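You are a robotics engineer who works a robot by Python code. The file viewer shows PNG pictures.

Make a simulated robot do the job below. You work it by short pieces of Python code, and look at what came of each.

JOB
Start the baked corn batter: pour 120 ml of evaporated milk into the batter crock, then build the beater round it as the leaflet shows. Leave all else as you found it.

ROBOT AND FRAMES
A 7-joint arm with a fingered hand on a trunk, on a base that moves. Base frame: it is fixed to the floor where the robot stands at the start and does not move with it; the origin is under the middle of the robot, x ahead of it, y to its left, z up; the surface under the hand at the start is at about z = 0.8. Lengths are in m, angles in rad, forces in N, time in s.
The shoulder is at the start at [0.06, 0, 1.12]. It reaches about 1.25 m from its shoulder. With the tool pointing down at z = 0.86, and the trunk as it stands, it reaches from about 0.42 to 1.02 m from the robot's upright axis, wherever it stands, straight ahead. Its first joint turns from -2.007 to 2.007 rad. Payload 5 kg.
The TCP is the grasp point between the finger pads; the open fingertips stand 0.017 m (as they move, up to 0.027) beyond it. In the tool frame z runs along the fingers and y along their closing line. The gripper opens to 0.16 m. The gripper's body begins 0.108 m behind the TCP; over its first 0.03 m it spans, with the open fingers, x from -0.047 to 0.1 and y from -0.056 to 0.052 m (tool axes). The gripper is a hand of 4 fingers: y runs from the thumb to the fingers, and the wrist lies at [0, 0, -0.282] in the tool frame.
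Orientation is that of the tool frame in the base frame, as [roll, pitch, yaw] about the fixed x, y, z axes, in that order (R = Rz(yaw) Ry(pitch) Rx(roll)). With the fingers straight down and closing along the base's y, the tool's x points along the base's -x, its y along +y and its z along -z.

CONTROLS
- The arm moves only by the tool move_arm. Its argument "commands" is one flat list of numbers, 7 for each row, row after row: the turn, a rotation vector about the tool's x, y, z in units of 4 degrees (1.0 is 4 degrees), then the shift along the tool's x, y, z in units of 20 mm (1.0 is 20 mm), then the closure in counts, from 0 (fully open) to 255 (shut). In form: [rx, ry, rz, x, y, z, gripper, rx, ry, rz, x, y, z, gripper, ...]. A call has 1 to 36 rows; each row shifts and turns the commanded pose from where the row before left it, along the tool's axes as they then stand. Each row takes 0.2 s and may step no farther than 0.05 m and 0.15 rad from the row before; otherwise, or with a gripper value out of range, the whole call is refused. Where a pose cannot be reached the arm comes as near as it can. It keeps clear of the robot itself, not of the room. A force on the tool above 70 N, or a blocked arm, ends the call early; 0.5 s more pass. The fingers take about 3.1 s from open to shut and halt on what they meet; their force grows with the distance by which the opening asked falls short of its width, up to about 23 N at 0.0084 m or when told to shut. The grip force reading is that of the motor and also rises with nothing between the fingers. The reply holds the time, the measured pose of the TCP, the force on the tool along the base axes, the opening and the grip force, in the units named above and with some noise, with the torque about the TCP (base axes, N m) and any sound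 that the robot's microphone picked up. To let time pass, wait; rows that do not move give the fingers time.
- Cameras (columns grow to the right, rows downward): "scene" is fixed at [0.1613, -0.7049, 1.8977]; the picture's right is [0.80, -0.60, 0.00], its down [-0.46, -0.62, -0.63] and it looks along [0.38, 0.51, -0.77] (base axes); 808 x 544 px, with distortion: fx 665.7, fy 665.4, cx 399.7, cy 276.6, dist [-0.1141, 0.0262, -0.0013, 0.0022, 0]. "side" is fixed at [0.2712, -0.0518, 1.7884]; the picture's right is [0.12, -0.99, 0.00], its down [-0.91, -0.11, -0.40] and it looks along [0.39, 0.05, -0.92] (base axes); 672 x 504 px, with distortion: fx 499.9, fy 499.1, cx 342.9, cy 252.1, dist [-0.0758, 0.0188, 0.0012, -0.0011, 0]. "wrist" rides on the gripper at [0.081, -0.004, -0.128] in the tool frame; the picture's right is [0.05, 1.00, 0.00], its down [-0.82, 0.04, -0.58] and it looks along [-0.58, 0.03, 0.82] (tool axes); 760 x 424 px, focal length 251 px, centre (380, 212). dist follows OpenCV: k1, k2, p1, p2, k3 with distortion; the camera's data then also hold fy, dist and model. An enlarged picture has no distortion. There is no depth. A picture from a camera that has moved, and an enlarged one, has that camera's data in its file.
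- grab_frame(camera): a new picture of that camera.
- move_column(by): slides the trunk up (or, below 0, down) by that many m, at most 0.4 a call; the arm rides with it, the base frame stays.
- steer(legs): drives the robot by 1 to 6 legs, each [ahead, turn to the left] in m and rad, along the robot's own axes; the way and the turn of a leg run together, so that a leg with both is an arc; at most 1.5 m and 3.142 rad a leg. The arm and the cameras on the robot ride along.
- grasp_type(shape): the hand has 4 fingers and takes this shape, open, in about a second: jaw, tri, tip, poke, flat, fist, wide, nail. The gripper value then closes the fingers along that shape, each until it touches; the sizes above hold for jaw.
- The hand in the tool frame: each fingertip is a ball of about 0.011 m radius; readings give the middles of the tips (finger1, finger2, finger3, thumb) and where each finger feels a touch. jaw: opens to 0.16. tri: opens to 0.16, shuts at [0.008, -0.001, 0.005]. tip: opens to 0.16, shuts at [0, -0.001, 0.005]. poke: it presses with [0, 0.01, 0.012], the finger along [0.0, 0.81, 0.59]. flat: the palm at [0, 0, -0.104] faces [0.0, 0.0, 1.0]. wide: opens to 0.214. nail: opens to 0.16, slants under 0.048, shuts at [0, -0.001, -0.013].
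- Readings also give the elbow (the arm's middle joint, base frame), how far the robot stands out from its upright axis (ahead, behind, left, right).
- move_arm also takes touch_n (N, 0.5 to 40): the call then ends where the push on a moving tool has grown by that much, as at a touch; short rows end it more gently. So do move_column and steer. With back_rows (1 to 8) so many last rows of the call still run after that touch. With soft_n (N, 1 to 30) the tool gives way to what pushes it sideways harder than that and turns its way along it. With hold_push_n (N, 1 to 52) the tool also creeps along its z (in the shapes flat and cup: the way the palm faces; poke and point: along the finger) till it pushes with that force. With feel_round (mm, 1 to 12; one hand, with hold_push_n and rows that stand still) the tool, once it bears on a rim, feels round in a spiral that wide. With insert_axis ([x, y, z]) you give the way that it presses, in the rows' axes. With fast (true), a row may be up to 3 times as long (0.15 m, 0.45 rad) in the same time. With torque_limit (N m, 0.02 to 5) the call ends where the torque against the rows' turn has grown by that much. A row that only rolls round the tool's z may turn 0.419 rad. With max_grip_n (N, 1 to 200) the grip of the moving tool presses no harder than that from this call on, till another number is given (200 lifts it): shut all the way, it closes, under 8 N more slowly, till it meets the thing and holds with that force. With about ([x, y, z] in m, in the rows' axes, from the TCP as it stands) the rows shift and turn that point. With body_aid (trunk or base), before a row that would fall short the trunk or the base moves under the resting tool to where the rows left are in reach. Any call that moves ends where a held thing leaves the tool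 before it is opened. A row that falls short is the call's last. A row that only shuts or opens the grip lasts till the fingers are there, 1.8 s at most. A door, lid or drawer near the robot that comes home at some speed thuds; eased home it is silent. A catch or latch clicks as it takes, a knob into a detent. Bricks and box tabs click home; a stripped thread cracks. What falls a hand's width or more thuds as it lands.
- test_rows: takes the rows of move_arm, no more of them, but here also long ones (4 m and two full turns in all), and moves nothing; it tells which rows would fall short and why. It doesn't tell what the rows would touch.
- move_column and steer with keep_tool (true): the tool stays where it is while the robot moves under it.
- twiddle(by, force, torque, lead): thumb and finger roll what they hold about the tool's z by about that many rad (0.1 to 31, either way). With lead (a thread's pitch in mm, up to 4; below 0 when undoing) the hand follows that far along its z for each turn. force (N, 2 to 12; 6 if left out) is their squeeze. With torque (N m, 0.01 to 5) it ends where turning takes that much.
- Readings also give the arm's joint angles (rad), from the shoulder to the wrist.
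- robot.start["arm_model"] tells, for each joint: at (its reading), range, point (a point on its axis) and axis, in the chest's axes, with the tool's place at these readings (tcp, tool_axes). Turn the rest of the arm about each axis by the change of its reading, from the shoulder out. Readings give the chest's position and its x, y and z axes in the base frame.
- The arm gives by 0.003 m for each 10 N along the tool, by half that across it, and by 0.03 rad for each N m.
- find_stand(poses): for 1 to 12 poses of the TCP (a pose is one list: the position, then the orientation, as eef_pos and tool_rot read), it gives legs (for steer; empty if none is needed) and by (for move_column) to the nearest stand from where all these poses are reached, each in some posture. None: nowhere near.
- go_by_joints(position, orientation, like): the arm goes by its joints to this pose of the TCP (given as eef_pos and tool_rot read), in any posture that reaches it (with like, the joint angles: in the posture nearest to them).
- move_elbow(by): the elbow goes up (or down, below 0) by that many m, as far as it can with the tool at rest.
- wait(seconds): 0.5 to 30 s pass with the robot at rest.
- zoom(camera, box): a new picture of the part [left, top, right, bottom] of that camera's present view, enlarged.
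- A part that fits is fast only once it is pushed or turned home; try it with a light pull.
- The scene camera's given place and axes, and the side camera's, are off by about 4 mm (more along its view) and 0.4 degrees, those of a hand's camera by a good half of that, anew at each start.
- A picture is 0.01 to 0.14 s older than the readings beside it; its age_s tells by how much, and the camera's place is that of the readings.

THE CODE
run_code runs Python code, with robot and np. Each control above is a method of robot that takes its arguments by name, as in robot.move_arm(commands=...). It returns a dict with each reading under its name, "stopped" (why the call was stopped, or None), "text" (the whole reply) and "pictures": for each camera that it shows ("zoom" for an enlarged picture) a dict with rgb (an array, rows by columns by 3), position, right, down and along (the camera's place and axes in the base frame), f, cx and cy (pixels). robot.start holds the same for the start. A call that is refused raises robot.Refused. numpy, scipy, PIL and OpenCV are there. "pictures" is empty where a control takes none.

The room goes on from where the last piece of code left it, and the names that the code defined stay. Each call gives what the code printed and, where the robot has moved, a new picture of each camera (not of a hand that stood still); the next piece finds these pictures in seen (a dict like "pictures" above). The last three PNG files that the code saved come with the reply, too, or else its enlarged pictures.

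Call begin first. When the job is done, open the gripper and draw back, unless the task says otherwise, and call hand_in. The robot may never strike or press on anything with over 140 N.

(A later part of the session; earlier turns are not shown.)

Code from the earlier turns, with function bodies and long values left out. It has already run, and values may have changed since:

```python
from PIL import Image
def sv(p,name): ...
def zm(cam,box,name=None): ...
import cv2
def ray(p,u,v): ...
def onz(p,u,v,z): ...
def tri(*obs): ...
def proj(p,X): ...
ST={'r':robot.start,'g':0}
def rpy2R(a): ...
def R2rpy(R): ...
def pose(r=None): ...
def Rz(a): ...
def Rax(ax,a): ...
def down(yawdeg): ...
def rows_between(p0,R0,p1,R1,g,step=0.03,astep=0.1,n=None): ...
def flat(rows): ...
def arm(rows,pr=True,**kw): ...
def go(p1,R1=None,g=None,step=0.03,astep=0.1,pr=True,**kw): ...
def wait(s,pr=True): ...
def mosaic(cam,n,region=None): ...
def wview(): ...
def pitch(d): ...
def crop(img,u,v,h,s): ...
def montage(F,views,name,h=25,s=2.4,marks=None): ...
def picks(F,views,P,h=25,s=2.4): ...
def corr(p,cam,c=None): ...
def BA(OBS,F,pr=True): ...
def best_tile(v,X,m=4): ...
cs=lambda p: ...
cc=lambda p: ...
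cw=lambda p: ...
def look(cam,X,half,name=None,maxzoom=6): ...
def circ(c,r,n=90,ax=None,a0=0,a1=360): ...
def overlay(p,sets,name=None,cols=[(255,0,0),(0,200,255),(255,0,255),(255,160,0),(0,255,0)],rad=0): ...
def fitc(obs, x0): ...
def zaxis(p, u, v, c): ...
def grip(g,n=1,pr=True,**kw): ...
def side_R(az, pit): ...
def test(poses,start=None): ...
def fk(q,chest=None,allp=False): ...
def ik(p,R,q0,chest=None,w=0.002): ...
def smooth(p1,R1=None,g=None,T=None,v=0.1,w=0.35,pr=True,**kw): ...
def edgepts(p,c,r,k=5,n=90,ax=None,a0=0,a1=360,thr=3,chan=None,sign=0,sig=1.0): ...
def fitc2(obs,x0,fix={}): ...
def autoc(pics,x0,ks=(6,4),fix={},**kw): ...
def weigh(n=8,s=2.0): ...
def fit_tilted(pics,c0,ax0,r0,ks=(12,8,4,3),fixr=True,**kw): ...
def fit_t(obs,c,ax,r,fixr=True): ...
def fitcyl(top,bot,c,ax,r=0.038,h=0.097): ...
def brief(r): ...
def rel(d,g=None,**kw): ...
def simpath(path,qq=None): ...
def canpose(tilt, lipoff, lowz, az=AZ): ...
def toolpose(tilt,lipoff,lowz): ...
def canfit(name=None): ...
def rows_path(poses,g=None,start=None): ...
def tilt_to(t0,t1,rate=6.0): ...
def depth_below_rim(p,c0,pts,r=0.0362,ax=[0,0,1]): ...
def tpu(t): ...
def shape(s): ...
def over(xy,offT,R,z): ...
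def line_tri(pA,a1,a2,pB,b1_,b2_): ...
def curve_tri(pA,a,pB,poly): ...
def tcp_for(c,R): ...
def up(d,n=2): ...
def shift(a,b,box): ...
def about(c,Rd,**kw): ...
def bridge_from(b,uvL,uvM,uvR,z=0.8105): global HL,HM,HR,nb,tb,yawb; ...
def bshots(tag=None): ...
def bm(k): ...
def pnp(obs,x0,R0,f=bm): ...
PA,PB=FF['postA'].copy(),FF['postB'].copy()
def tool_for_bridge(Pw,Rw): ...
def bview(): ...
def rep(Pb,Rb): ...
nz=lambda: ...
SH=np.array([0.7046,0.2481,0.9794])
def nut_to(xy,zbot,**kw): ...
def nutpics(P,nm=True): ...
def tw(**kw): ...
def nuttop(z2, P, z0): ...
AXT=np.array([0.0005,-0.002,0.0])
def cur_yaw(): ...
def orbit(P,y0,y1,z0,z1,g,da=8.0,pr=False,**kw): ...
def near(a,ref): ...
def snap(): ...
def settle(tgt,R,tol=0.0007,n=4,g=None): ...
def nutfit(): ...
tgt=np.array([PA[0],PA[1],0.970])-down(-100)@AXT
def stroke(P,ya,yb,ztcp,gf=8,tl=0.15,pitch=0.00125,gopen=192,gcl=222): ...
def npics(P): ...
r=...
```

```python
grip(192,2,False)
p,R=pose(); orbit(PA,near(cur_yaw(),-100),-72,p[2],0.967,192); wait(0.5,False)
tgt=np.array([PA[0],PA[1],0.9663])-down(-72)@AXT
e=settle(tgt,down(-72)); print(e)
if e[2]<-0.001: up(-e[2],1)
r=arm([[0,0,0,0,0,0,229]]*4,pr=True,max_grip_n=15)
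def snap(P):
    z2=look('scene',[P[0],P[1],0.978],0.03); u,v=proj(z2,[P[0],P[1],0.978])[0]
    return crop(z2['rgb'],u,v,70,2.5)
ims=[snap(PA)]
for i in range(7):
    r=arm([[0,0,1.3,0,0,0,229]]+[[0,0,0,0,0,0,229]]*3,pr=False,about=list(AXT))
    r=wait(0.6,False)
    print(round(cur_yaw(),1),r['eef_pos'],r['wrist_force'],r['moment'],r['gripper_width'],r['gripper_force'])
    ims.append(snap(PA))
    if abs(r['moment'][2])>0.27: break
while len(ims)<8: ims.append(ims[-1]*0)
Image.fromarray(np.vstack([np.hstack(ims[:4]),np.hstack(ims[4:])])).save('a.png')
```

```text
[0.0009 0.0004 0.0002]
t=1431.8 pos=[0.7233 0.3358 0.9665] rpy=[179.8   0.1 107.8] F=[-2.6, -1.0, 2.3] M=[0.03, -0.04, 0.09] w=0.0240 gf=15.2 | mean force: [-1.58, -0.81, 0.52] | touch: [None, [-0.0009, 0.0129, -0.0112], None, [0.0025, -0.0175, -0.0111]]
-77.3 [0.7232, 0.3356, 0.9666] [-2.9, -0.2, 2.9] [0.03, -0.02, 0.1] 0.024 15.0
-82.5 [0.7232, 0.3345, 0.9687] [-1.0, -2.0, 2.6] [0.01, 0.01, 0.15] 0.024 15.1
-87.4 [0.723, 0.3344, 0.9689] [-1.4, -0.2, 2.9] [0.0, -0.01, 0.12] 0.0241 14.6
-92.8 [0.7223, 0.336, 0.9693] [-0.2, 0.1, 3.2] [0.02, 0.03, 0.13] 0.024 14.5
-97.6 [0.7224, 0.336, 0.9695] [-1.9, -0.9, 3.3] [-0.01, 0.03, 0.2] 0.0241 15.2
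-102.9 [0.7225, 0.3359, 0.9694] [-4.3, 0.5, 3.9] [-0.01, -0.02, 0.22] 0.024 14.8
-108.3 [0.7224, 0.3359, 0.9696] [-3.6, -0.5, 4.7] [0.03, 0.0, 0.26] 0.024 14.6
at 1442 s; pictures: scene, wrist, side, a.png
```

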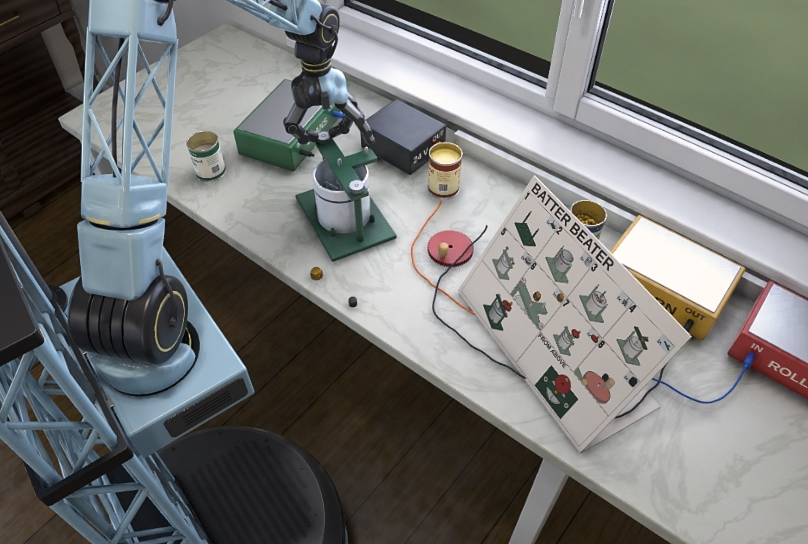

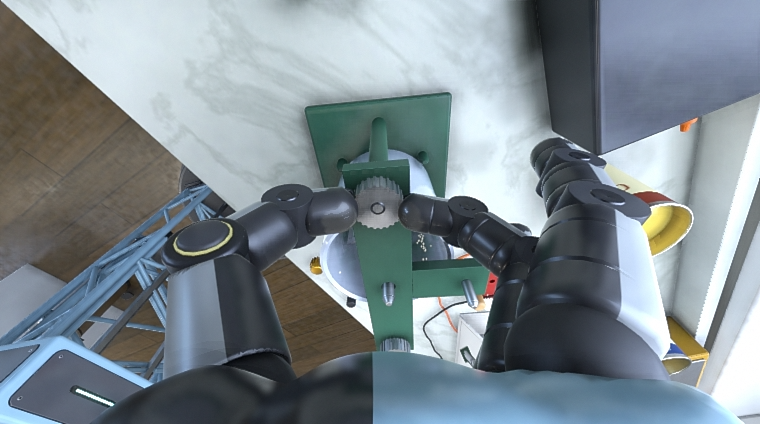

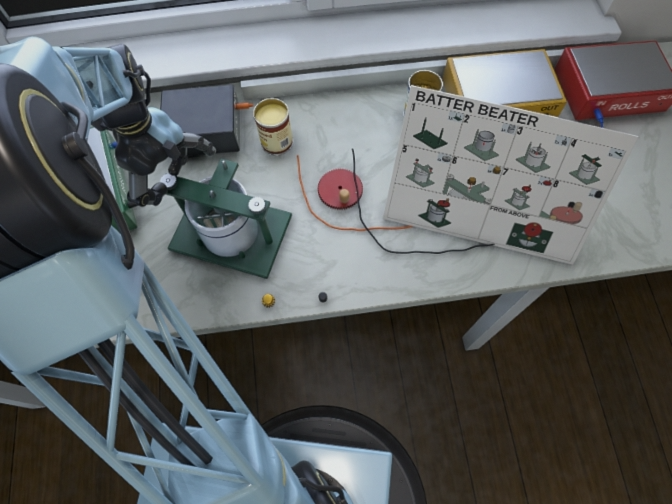

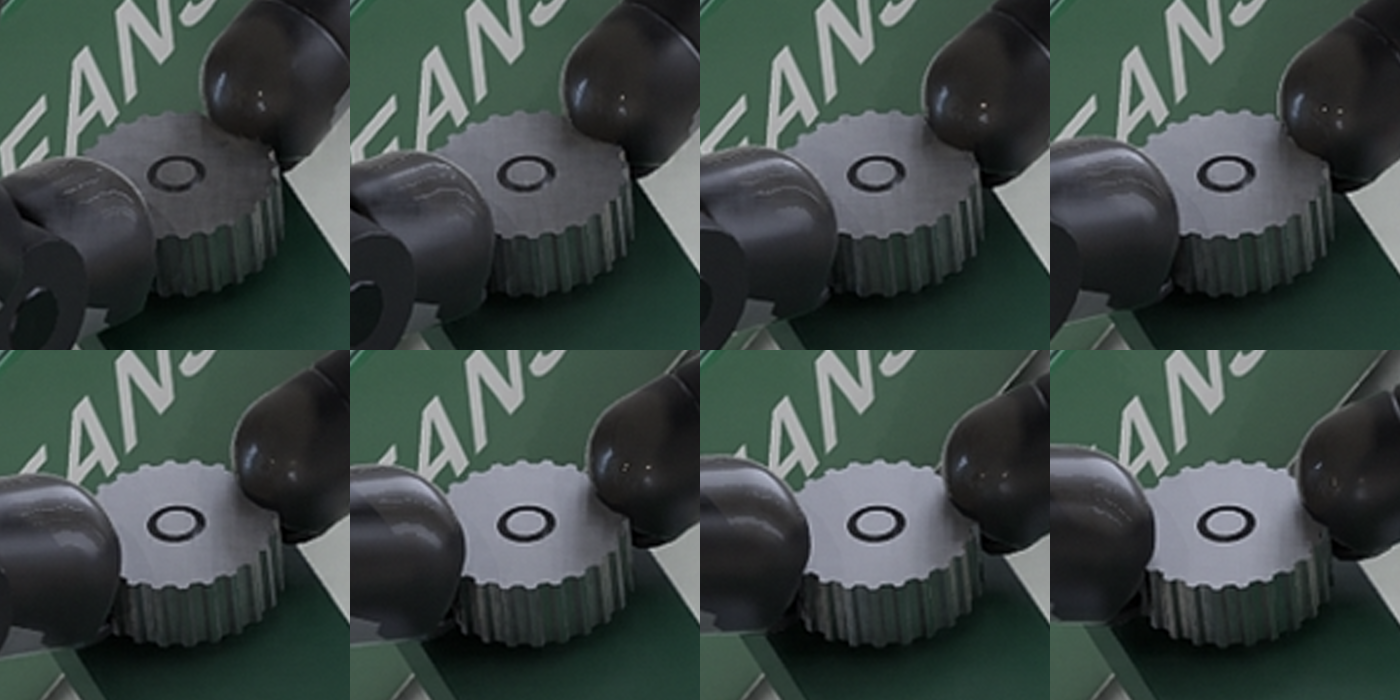

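```python
r=arm([[0,0,-1.5,0,0,0,229]]+[[0,0,0,0,0,0,229]]*2,pr=False,about=list(AXT))
grip(188,3,True)
up(0.03,3)
smooth([0.73,0.27,1.03],down(-100))
wait(0.5,False)
ws=look('wrist',[0.735,0.243,0.975],0.04,'a.png')
zs=look('scene',[0.735,0.243,0.975],0.03,'b.png')
z=zm('side',[440,160,600,260],'c.png')
```

```text
t=1446.0 pos=[0.7239 0.3352 0.9691] rpy=[179.9   0.1  77.5] F=[0.0, -0.9, 0.4] M=[0.01, -0.04, -0.03] w=0.0417 gf=0.0 | mean force: [-0.39, -0.21, 0.63]
t=1447.2 pos=[0.721  0.3354 0.9967] rpy=[179.9   0.1  77.5] F=[-0.1, 0.0, 0.2] M=[-0.01, -0.02, 0.0] w=0.0417 gf=0.1 | mean force: [-0.13, 0.12, 0.26]
t=1448.9 pos=[0.7322 0.269  1.0314] rpy=[179.9  -0.2  79.9] F=[0.3, 0.5, 0.1] M=[0.03, -0.02, 0.01] w=0.0417 gf=0.1
at 1449 s; pictures: scene, wrist, side, a.png, b.png, c.png
```

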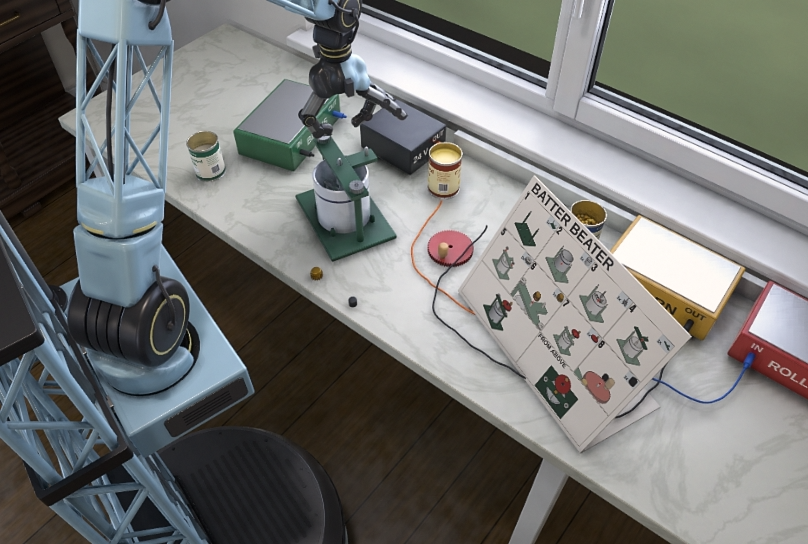

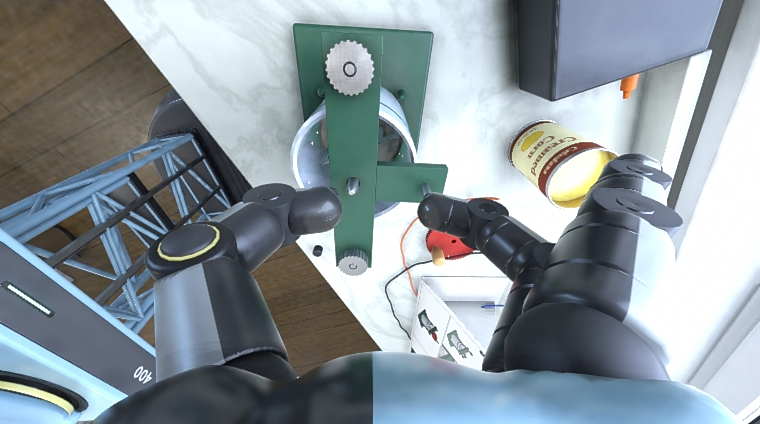

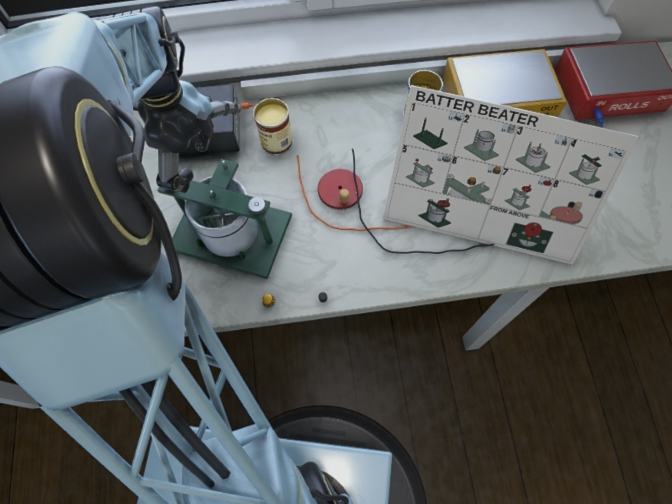

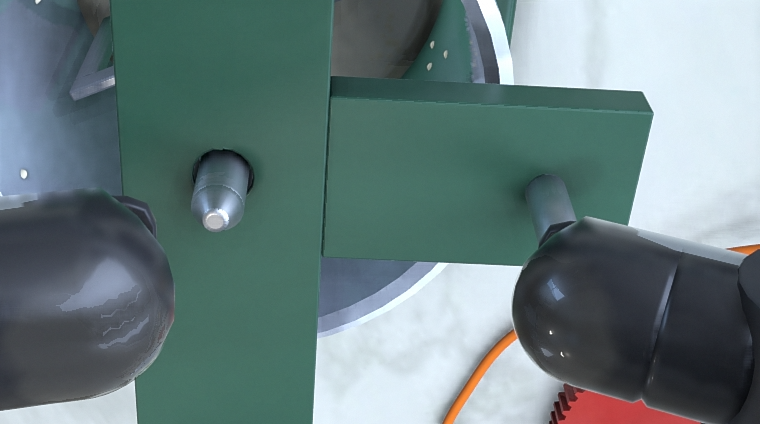

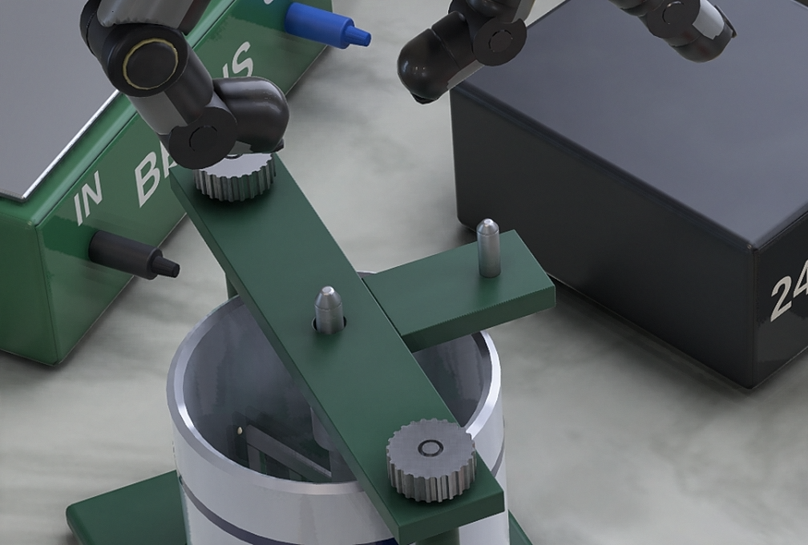

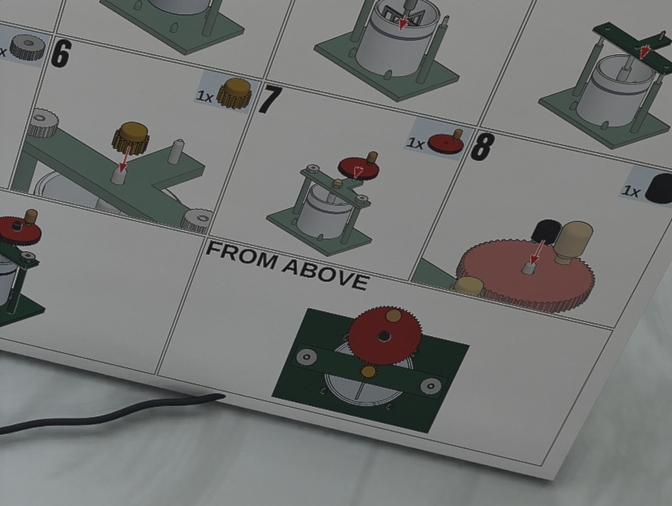

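```python
RP=down(-125)
path=[([0.58,0.14,1.03],RP),([0.565,0.138,0.88],RP),([0.562,0.138,0.80],RP)]
test(path); simpath(path)
smooth([0.57,0.135,1.03],RP)
smooth([0.562,0.138,0.87],RP); wait(0.5,False)
wp=look('wrist',[0.562,0.138,0.81],0.03,'a.png')
zp=look('scene',[0.562,0.138,0.81],0.03,'b.png')
wc=look('wrist',[0.58,0.027,0.81],0.03,'c.png')
```

```text
5 every row is in reach
fingertips at the last pose, as now bent (base frame): [[0.68, 0.091, 0.814], [0.587, 0.12, 0.811], [0.645, 0.043, 0.814], [0.533, 0.158, 0.813]]
[0.58 0.14 1.03] [-0.65  0.07 -0.33  2.32  0.03  0.76  0.91] 0.0 [[0.25, 0.03, 1.62], [0.58, 0.14, 1.31]]
[0.565 0.138 0.88 ] [-0.55  0.35 -0.23  2.44  0.21  0.37  0.75] 0.0 [[0.36, 0.1, 1.58], [0.57, 0.14, 1.16]]
[0.562 0.138 0.8  ] [-0.43  0.53 -0.1   2.45  0.29  0.17  0.68] 0.0 [[0.44, 0.12, 1.53], [0.56, 0.14, 1.08]]
t=1453.2 pos=[0.569  0.1357 1.0293] rpy=[-179.9    0.1   55.1] F=[0.2, 0.0, 0.4] M=[0.01, 0.01, -0.01] w=0.0417 gf=0.1
t=1456.0 pos=[0.5624 0.1375 0.8698] rpy=[-179.9    0.1   55.1] F=[0.4, -0.6, -0.2] M=[-0.01, 0.02, 0.0] w=0.0417 gf=0.1
at 1457 s; pictures: scene, wrist, side, a.png, b.png, c.png
```

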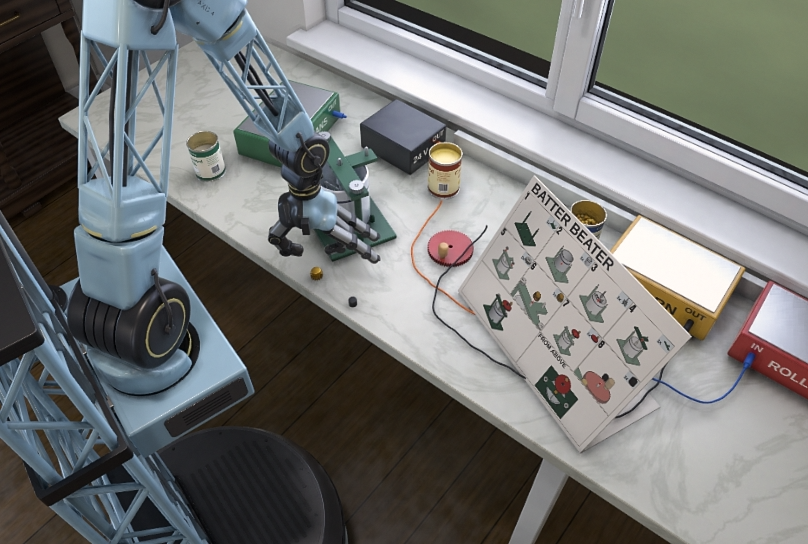

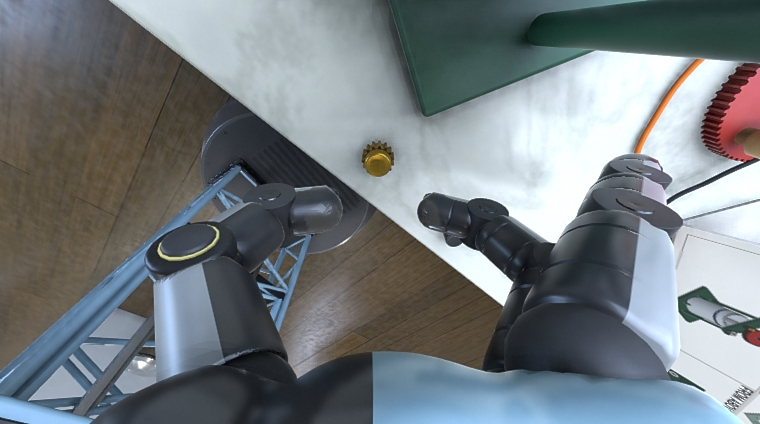

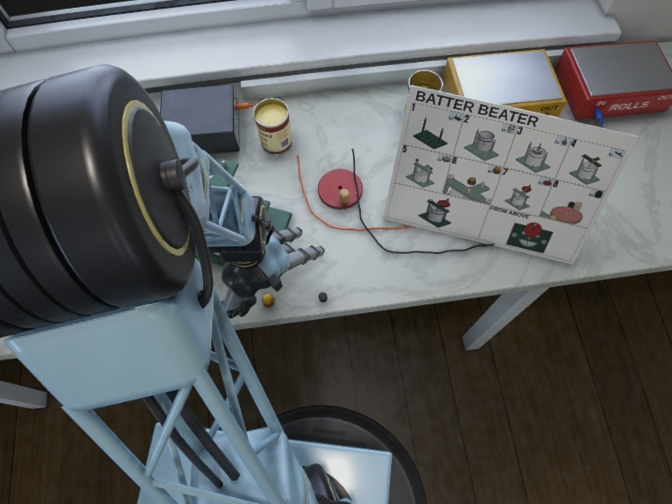

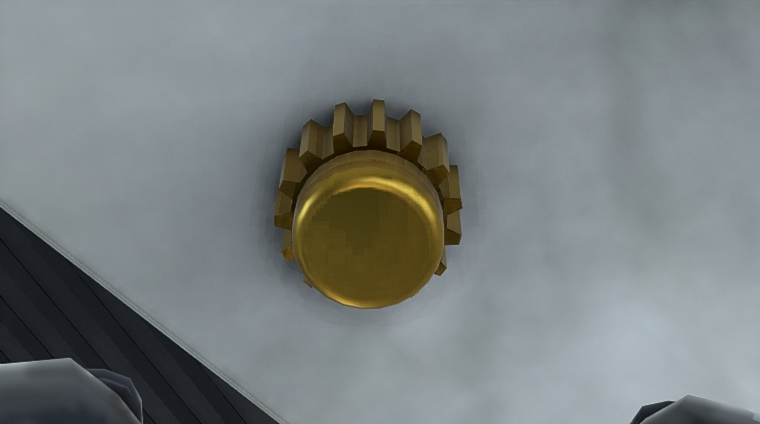

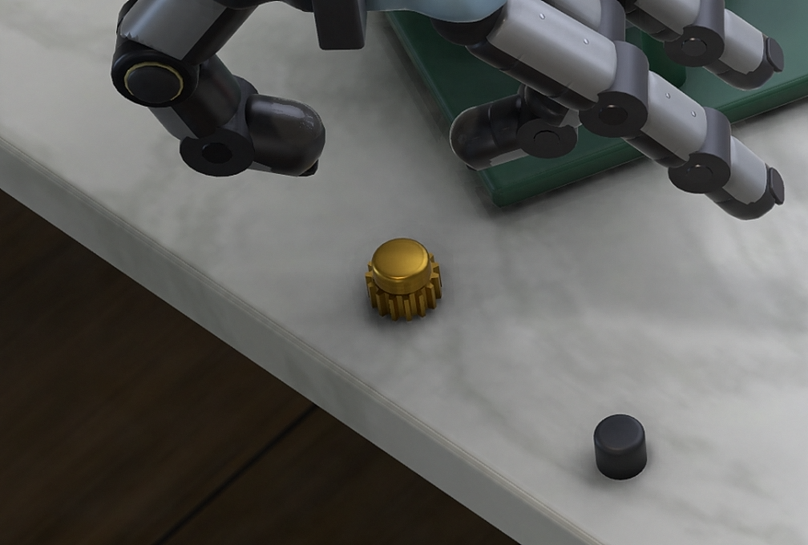

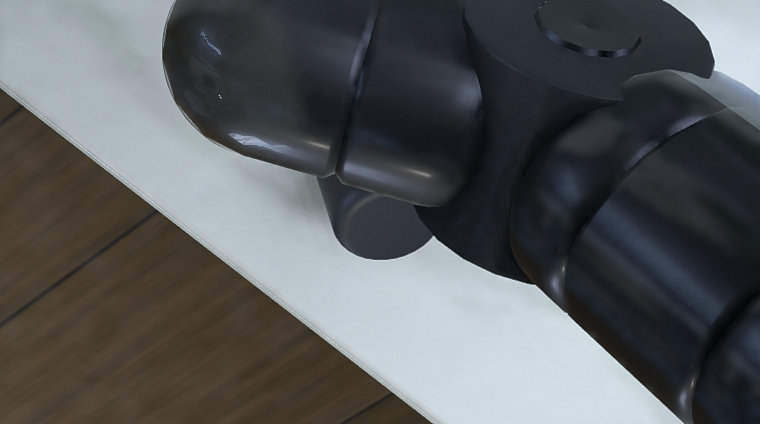

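```python
zp=look('scene',[0.562,0.138,0.81],0.02)
def up2(p,X,half,k):
    u,v=proj(p,X)[0]; q=dict(p); u0=int(u-half); v0=int(v-half)
    im=p['rgb'][max(v0,0):v0+2*half,max(u0,0):u0+2*half]; u0=max(u0,0); v0=max(v0,0)
    q['rgb']=cv2.resize(im,None,fx=k,fy=k,interpolation=cv2.INTER_CUBIC); q['f']=p['f']*k
    if 'fy' in p: q['fy']=p['fy']*k
    q['cx']=(p['cx']-u0+0.5)*k-0.5; q['cy']=(p['cy']-v0+0.5)*k-0.5
    return q
print([k for k in zp if k!='rgb'])
a=up2(zp,[0.562,0.138,0.81],70,5); b=up2(wp,[0.562,0.138,0.81],140,2.5)
sv(a,'a.png'); sv(b,'b.png')
print(proj(a,[0.562,0.138,0.81]),proj(b,[0.562,0.138,0.81]))
```

```text
['position', 'right', 'down', 'along', 'f', 'cx', 'cy', 'age_s']
[[355.8642 355.977 ]] [[351.3932 352.5214]]
at 1457 s; pictures: a.png, b.png
```

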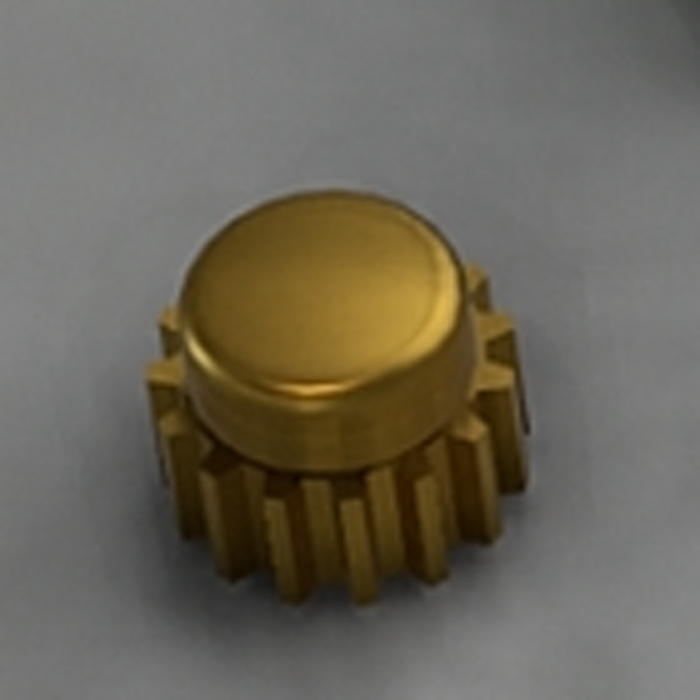

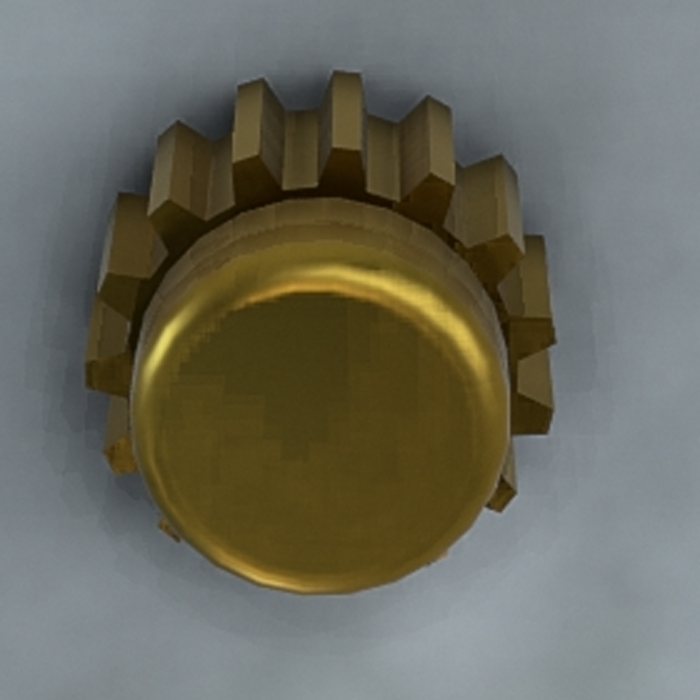

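```python
sb=[(233,582),(291,603),(365,603),(432,584),(485,544),(517,491),(188,538)]
st=[(205,473),(275,500),(353,501),(425,480),(478,435),(510,378),(168,428),(149,372),(165,318),(510,322),(478,270)]
wb=[(346,72),(251,80),(437,99),(172,126),(508,161),(124,196),(540,240)]
wt=[(345,150),(246,157),(443,180),(158,207),(517,245),(105,281),(553,332),(87,376),(550,421),(110,462),(508,503)]
print(fitc([(a,sb),(b,wb)],[0.562,0.138,0.80,0.012]))
print(fitc([(a,st),(b,wt)],[0.562,0.138,0.81,0.012]))
for z in (0.8005,):
    print(fitc2([(a,sb)],[0.562,0.138,z,0.012],{2:z}),fitc2([(b,wb)],[0.562,0.138,z,0.012],{2:z}))
x,_=fitc([(a,st),(b,wt)],[0.562,0.138,0.81,0.012])
S=[circ([x[0],x[1],x[2]],0.0103,120),circ([x[0],x[1],x[2]+0.008],0.0103,120),circ([x[0],x[1],x[2]+0.010],0.0083,120)]
overlay(a,S,'a.png',rad=1); overlay(b,S,'b.png',rad=1)
```

```text
(array([0.5602, 0.1383, 0.7983, 0.0129]), np.float64(0.00013502957049009792))
(array([0.5601, 0.138 , 0.8107, 0.0132]), np.float64(0.0001269978319319288))
(array([0.5591, 0.1364, 0.8005, 0.0127]), 4e-05) (array([0.5608, 0.139 , 0.8005, 0.0128]), 5e-05)
at 1457 s; pictures: a.png, b.png
```

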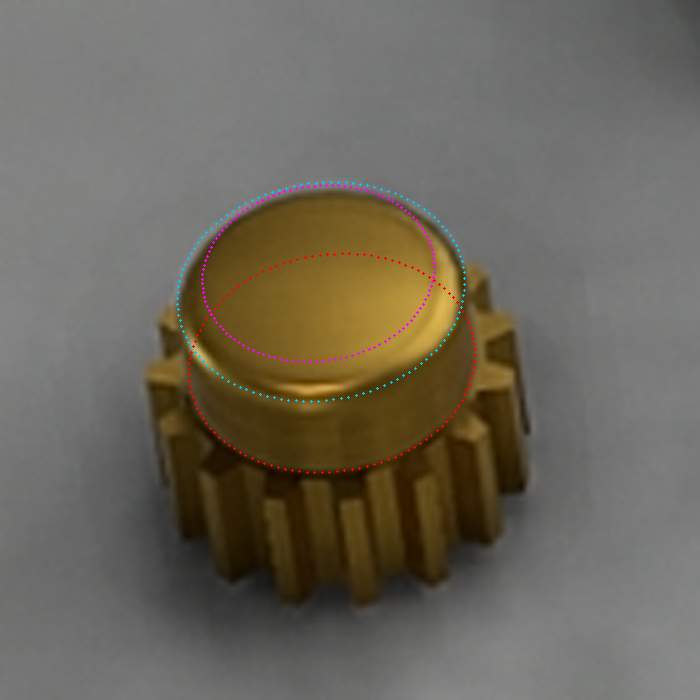

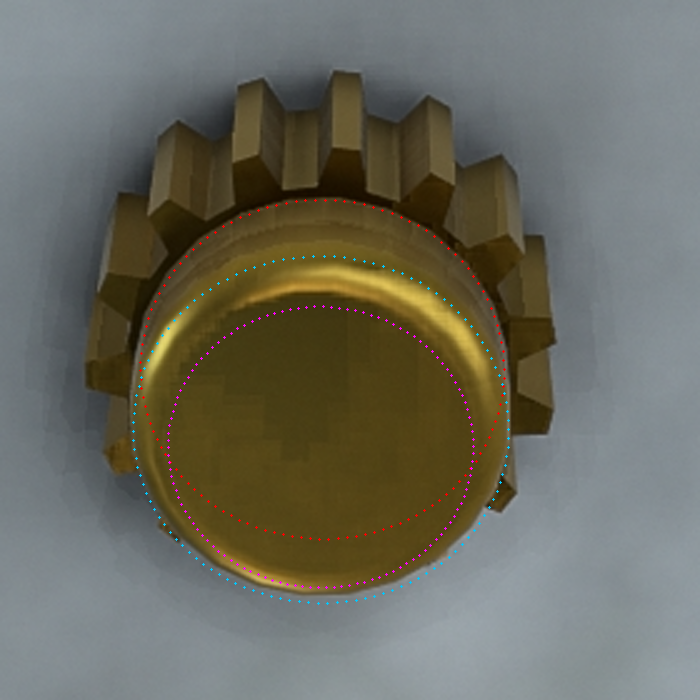

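```python
PIN0=np.array([0.5602,0.1381,0.7995])
t0=np.array([PIN0[0],PIN0[1],0.799])-RP@np.array([0.0005,-0.002,0])
go(t0+[0,0,0.028],RP,g=194,step=0.01,touch_n=3); wait(0.6,False); print(settle(t0+[0,0,0.028],RP))
r=go(t0+[0,0,-0.003],RP,step=0.004,touch_n=2.5)
r=wait(0.5)
wp=look('wrist',pose()[0],0.03,'a.png'); zp=look('scene',pose()[0],0.06,'b.png')
p,R=pose()
S=[circ(PIN0+[0,0,0.012],0.013,120),circ(PIN0+[0,0,0.0205],0.0083,120),np.array([p+R@[0.0005,-0.002,-0.012]])]
overlay(wp,S,'a.png',rad=0)
```

```text
t=1458.8 pos=[0.5612 0.1375 0.827 ] rpy=[-179.9    0.1   55.1] F=[-0.2, -0.4, 0.5] M=[-0.02, -0.03, 0.02] w=0.0380 gf=0.1
[-0.0001 -0.0015  0.0013]
t=1466.3 pos=[0.5612 0.1369 0.8   ] rpy=[-179.9   -0.2   55.2] F=[0.6, -0.2, 0.4] M=[-0.04, 0.01, 0.02] w=0.0380 gf=0.0 STOP:stopped in row 9: the force on the tool changed by as much as was asked; the commanded pose now lies on the ro | touch: [None, [-0.0025, 0.0237, -0.001], None, None]
t=1466.9 pos=[0.5612 0.137  0.8   ] rpy=[-179.9   -0.2   55.2] F=[0.0, -0.2, 0.2] M=[-0.04, -0.03, 0.0] w=0.0380 gf=0.1 | mean force: [-0.11, -0.19, 1.16] | touch: [None, [-0.0025, 0.0245, -0.0006], None, None]
at 1467 s; pictures: scene, wrist, side, b.png, a.png
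```

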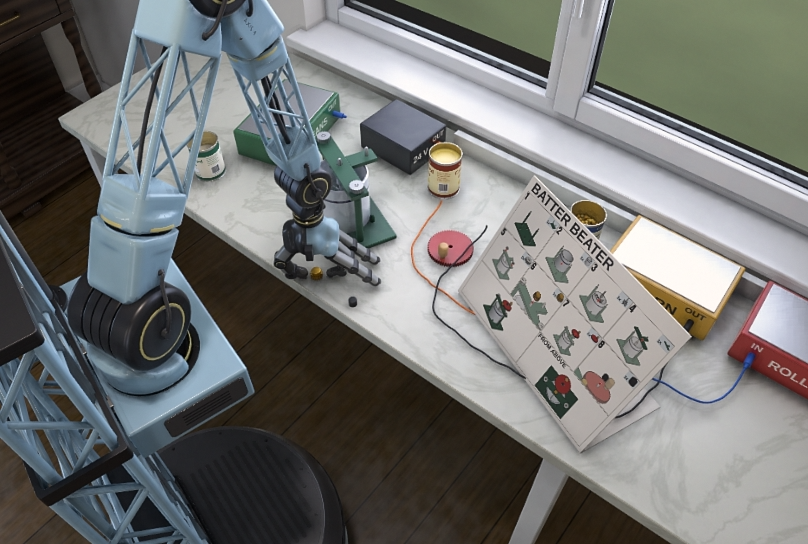

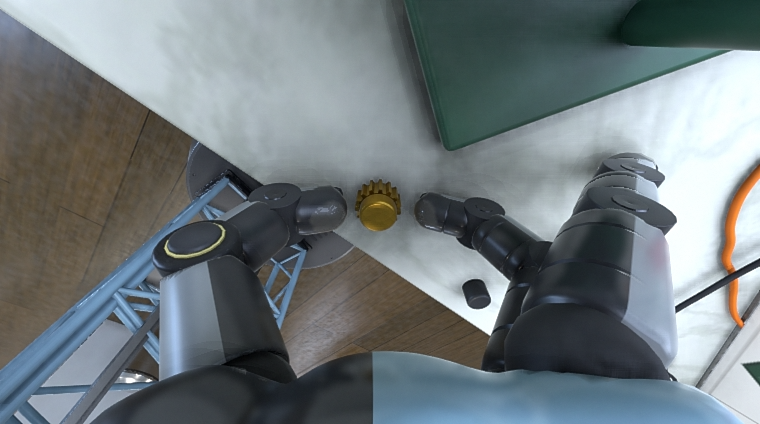

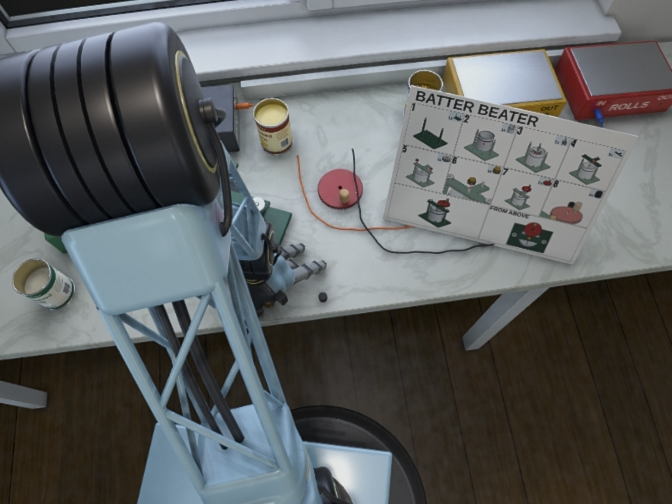

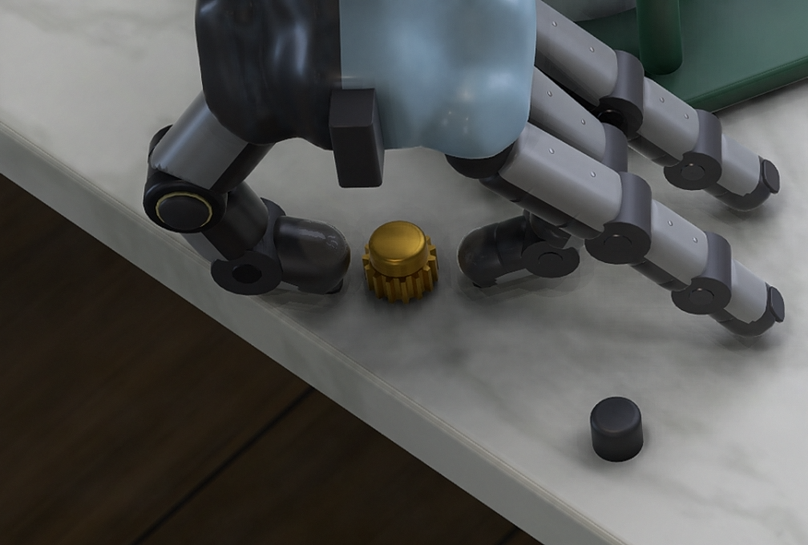

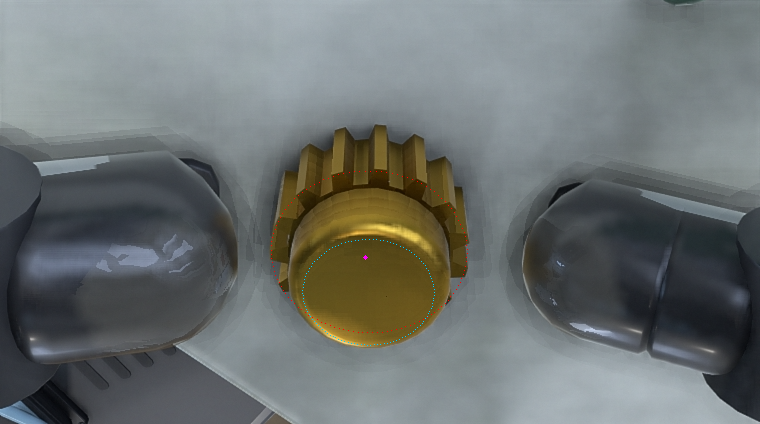

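```python
r=arm([[0,0,0,0,0,0,230]]*5,max_grip_n=8,hold_push_n=3)
r=wait(0.5)
r=up(0.024,3)
wp=look('wrist',pose()[0],0.03,'a.png'); zp=look('scene',pose()[0],0.03,'b.png')
print(r['text'])
```

```text
t=1469.7 pos=[0.5623 0.1364 0.8009] rpy=[178.6  -0.2  55.2] F=[2.3, -2.3, 5.9] M=[-0.41, -0.56, 0.02] w=0.0189 gf=8.4 | mean force: [2.76, -1.71, 5.37] | touch: [[0.0304, 0.1121, 0.0037], [-0.0001, 0.0106, -0.0129], [-0.0307, 0.1119, 0.0028], [0.0009, -0.0132, -0.0139]]
t=1470.2 pos=[0.5625 0.1365 0.8013] rpy=[178.5  -0.2  55.1] F=[2.4, -2.7, 5.3] M=[-0.44, -0.59, -0.08] w=0.0189 gf=8.1 | mean force: [3.19, -2.11, 6.23] | touch: [[0.0305, 0.1108, 0.004], [0.0005, 0.0093, -0.0125], [-0.0294, 0.1098, 0.0044], [0.0012, -0.0128, -0.0138]]
t=1471.9 pos=[0.5597 0.1366 0.8223] rpy=[-180.     0.2   55. ] F=[0.1, 0.2, -0.2] M=[-0.02, -0.03, -0.01] w=0.0173 gf=4.6 | mean force: [-0.07, -0.21, -0.3] | touch: [None, [0.0001, 0.0103, -0.012], None, [0.0018, -0.0129, -0.0133]]
time: 1471.9
eef_pos: [0.5597, 0.1366, 0.8223]
tool_rot: [-3.141, 0.003, 0.96]
wrist_force: [0.1, 0.2, -0.2]
mean force: [-0.07, -0.21, -0.3]
moment: [-0.02, -0.03, -0.01]
gripper_width: 0.0173
gripper_force: 4.6
shape: nail
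fingertips: [[0.0298, 0.0968, 0.0033], [0.0, 0.018, -0.0114], [-0.0295, 0.0975, 0.003], [0.0005, -0.0229, -0.0148]]
touch: [-, [0.0001, 0.0103, -0.012], -, [0.0018, -0.0129, -0.0133]]
joint angles: [-0.469, 0.475, -0.14, 2.456, 0.283, 0.227, 0.681]
elbow: [0.417, 0.1134, 1.5468]
joints allow a turn about the tool's z of: [3.316, -5.236]
trunk travel left (down, up): [-0.475, 0.515]
robot x, y, heading: [0.118, -0.0005, 0.001]
stands out: [0.555, 0.31, 0.35, 0.35]
chest position: [0.1193, -0.0005, 1.1209]
chest axes: [[1.0, 0.0001, -0.0001], [-0.0001, 1.0, -0.0002], [0.0001, 0.0002, 1.0]]
at 1472 s; pictures: scene, wrist, side, a.png, b.png
```

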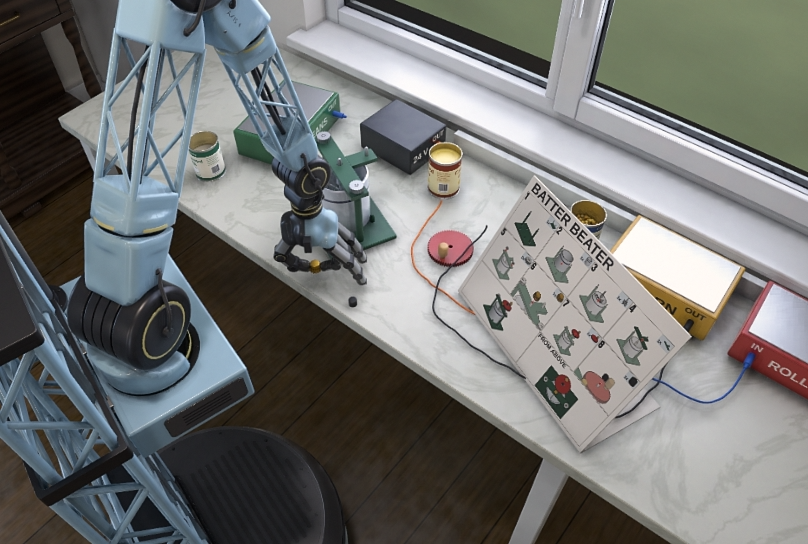

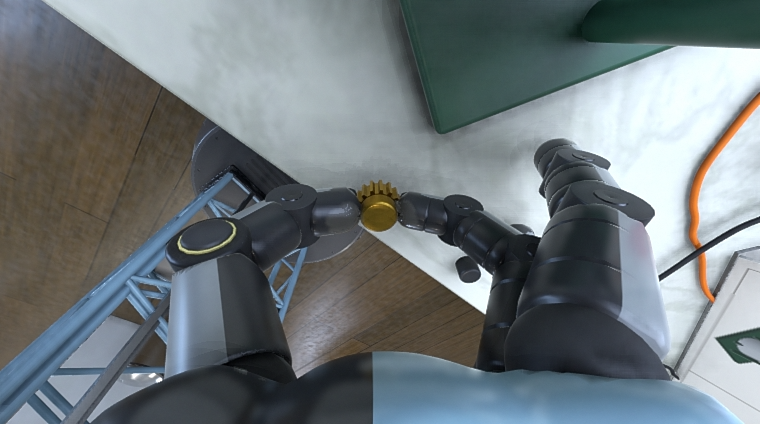

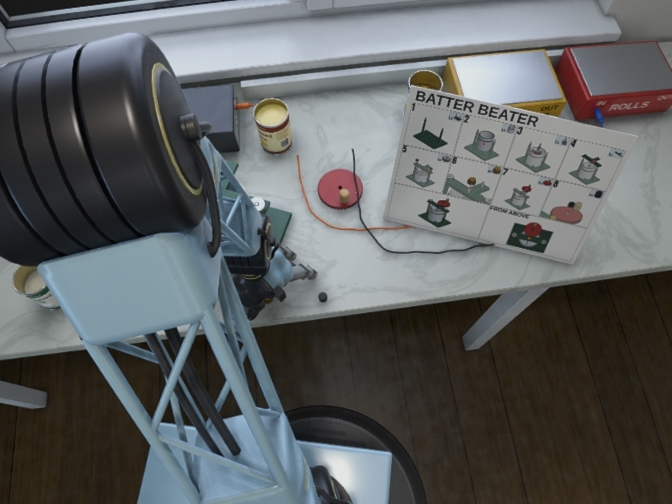

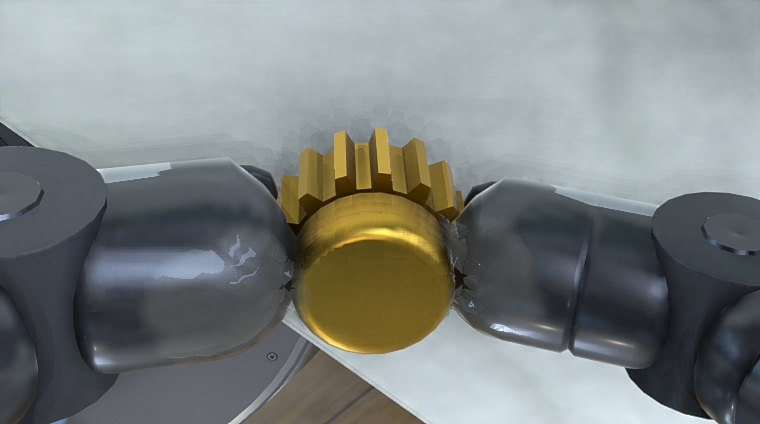

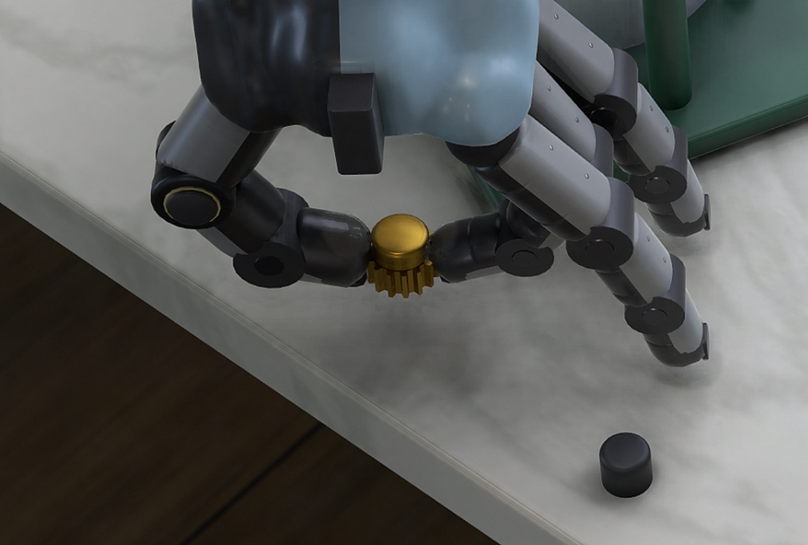

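```python
grip(236,3,True,max_grip_n=9)
p,R=pose()
smooth(p+[0,0,0.21],RP,v=0.1)
RS=down(-145)
smooth([SH[0],SH[1],1.025],RS); wait(0.6,False)
p,R=pose()
wp=look('wrist',p+[0,0,-0.015],0.04,'a.png'); zp=look('scene',p+[0,0,-0.02],0.03,'b.png'); dp=look('side',p+[0,0,-0.02],0.03,'c.png')
print(ST['r']['joint angles'],ST['r']['elbow'])
```

```text
t=1472.7 pos=[0.5597 0.1365 0.8222] rpy=[-180.     0.2   55. ] F=[0.0, -0.2, -0.6] M=[0.01, -0.02, -0.02] w=0.0172 gf=9.4 | mean force: [0.35, 0.08, -0.22] | touch: [None, [-0.0003, 0.0097, -0.0122], None, [0.0005, -0.0121, -0.014]]
t=1476.4 pos=[0.5607 0.1363 1.0338] rpy=[179.9   0.1  55. ] F=[-0.5, 0.7, -0.2] M=[-0.01, 0.02, 0.03] w=0.0172 gf=8.9 | touch: [None, [0.0005, 0.0104, -0.0123], None, [0.0014, -0.0117, -0.0145]]
t=1479.7 pos=[0.7044 0.2494 1.0251] rpy=[-180.    -0.2   35.1] F=[-0.6, -0.2, -0.6] M=[0.0, 0.02, -0.03] w=0.0172 gf=9.3 | touch: [None, [0.0003, 0.0097, -0.0121], None, [0.0006, -0.0124, -0.0138]]
[-0.682, 0.346, -0.288, 1.955, 0.129, 0.853, 1.283] [0.347, 0.1236, 1.576]
at 1480 s; pictures: scene, wrist, side, a.png, b.png, c.png
```

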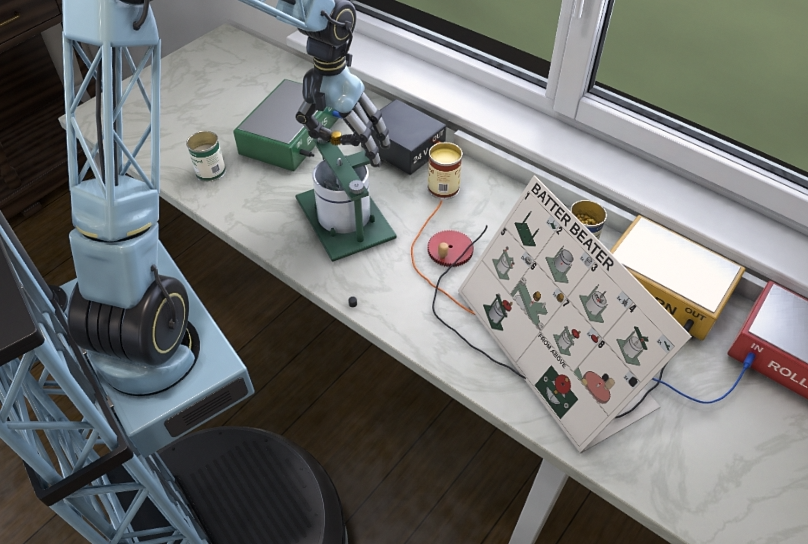

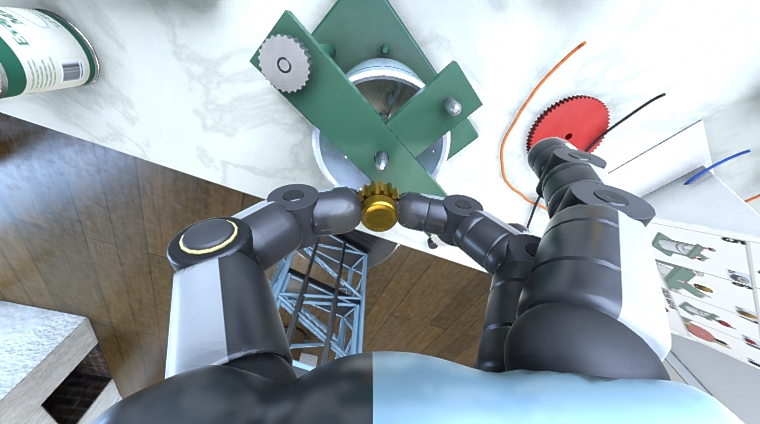

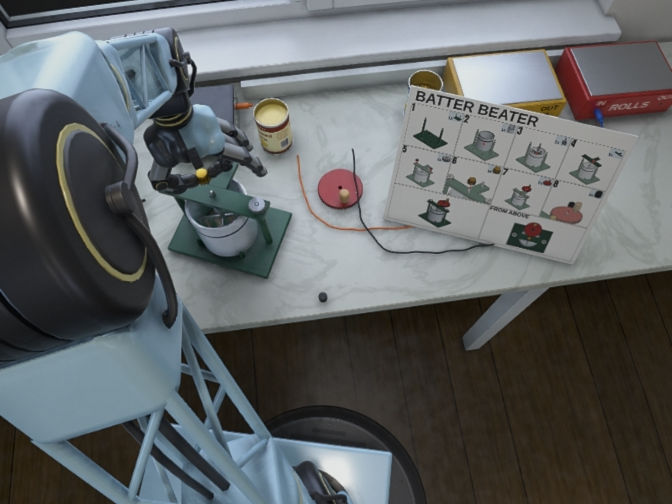

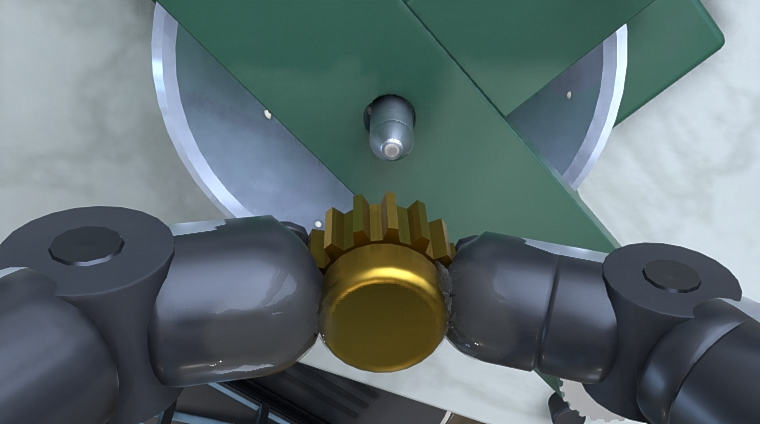

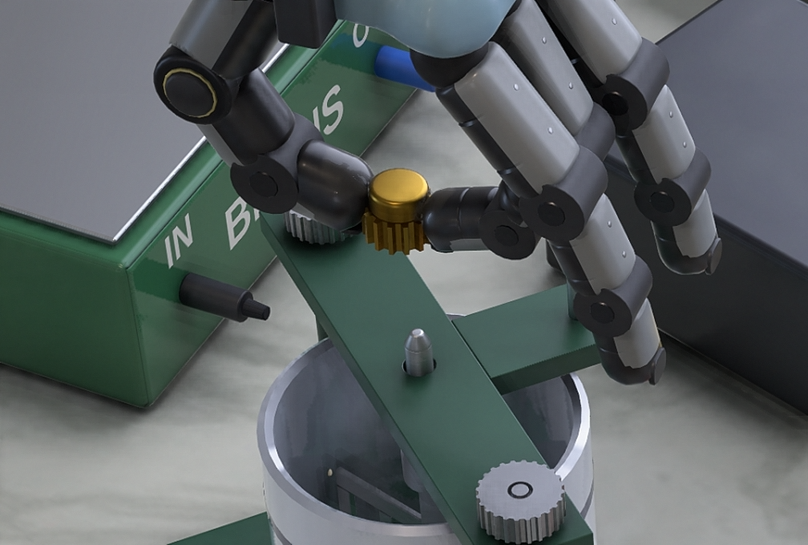

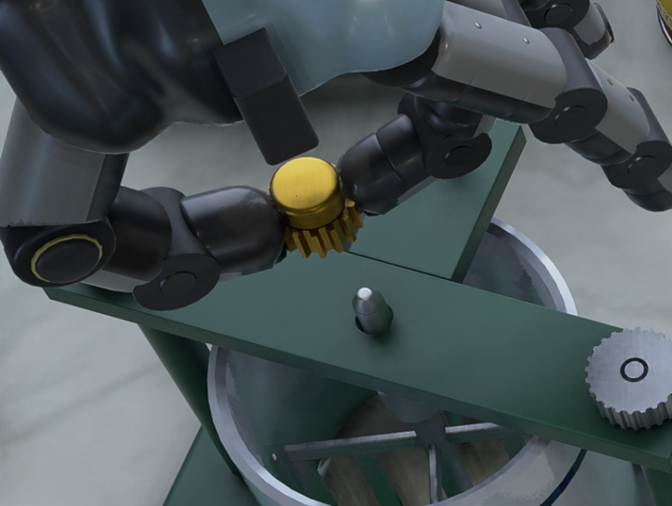

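```python
S3,e=tri((wp,391,149),(zp,418,332),(dp,365,293)); print('shaft',S3,e, tri((zp,418,332),(dp,365,293)))
p,R=pose()
c0=p+R@[0.0005,-0.001,0.0005]
def pinmodel(c,ax=np.array([0,0,1.])):
    return [circ(c,0.013,90,ax),circ(c+ax*0.012,0.013,90,ax),circ(c+ax*0.019,0.0105,90,ax),circ(c+ax*0.0212,0.0083,90,ax)]
def tile(pics,X,sets,halfs,ks,name):
    ims=[]
    for q,h,k in zip(pics,halfs,ks):
        q2=up2(q,X,h,k); im=overlay(q2,sets,rad=0); im=cv2.copyMakeBorder(im,0,max(0,600-im.shape[0]),0,0,cv2.BORDER_CONSTANT)[:600]; ims.append(im)
    Image.fromarray(np.hstack(ims)).save(name)
tile([wp,zp,dp],c0+[0,0,0.01],pinmodel(c0),[120,60,75],[2.5,5,4],'a.png')
print(c0)
```

```text
shaft [0.7049 0.2472 0.9804] [0.0001, 0.0002, 0.0003] (array([0.7052, 0.2476, 0.9799]), [0.0002, 0.0002])
[0.7039 0.2506 1.0247]
at 1480 s; pictures: a.png
```

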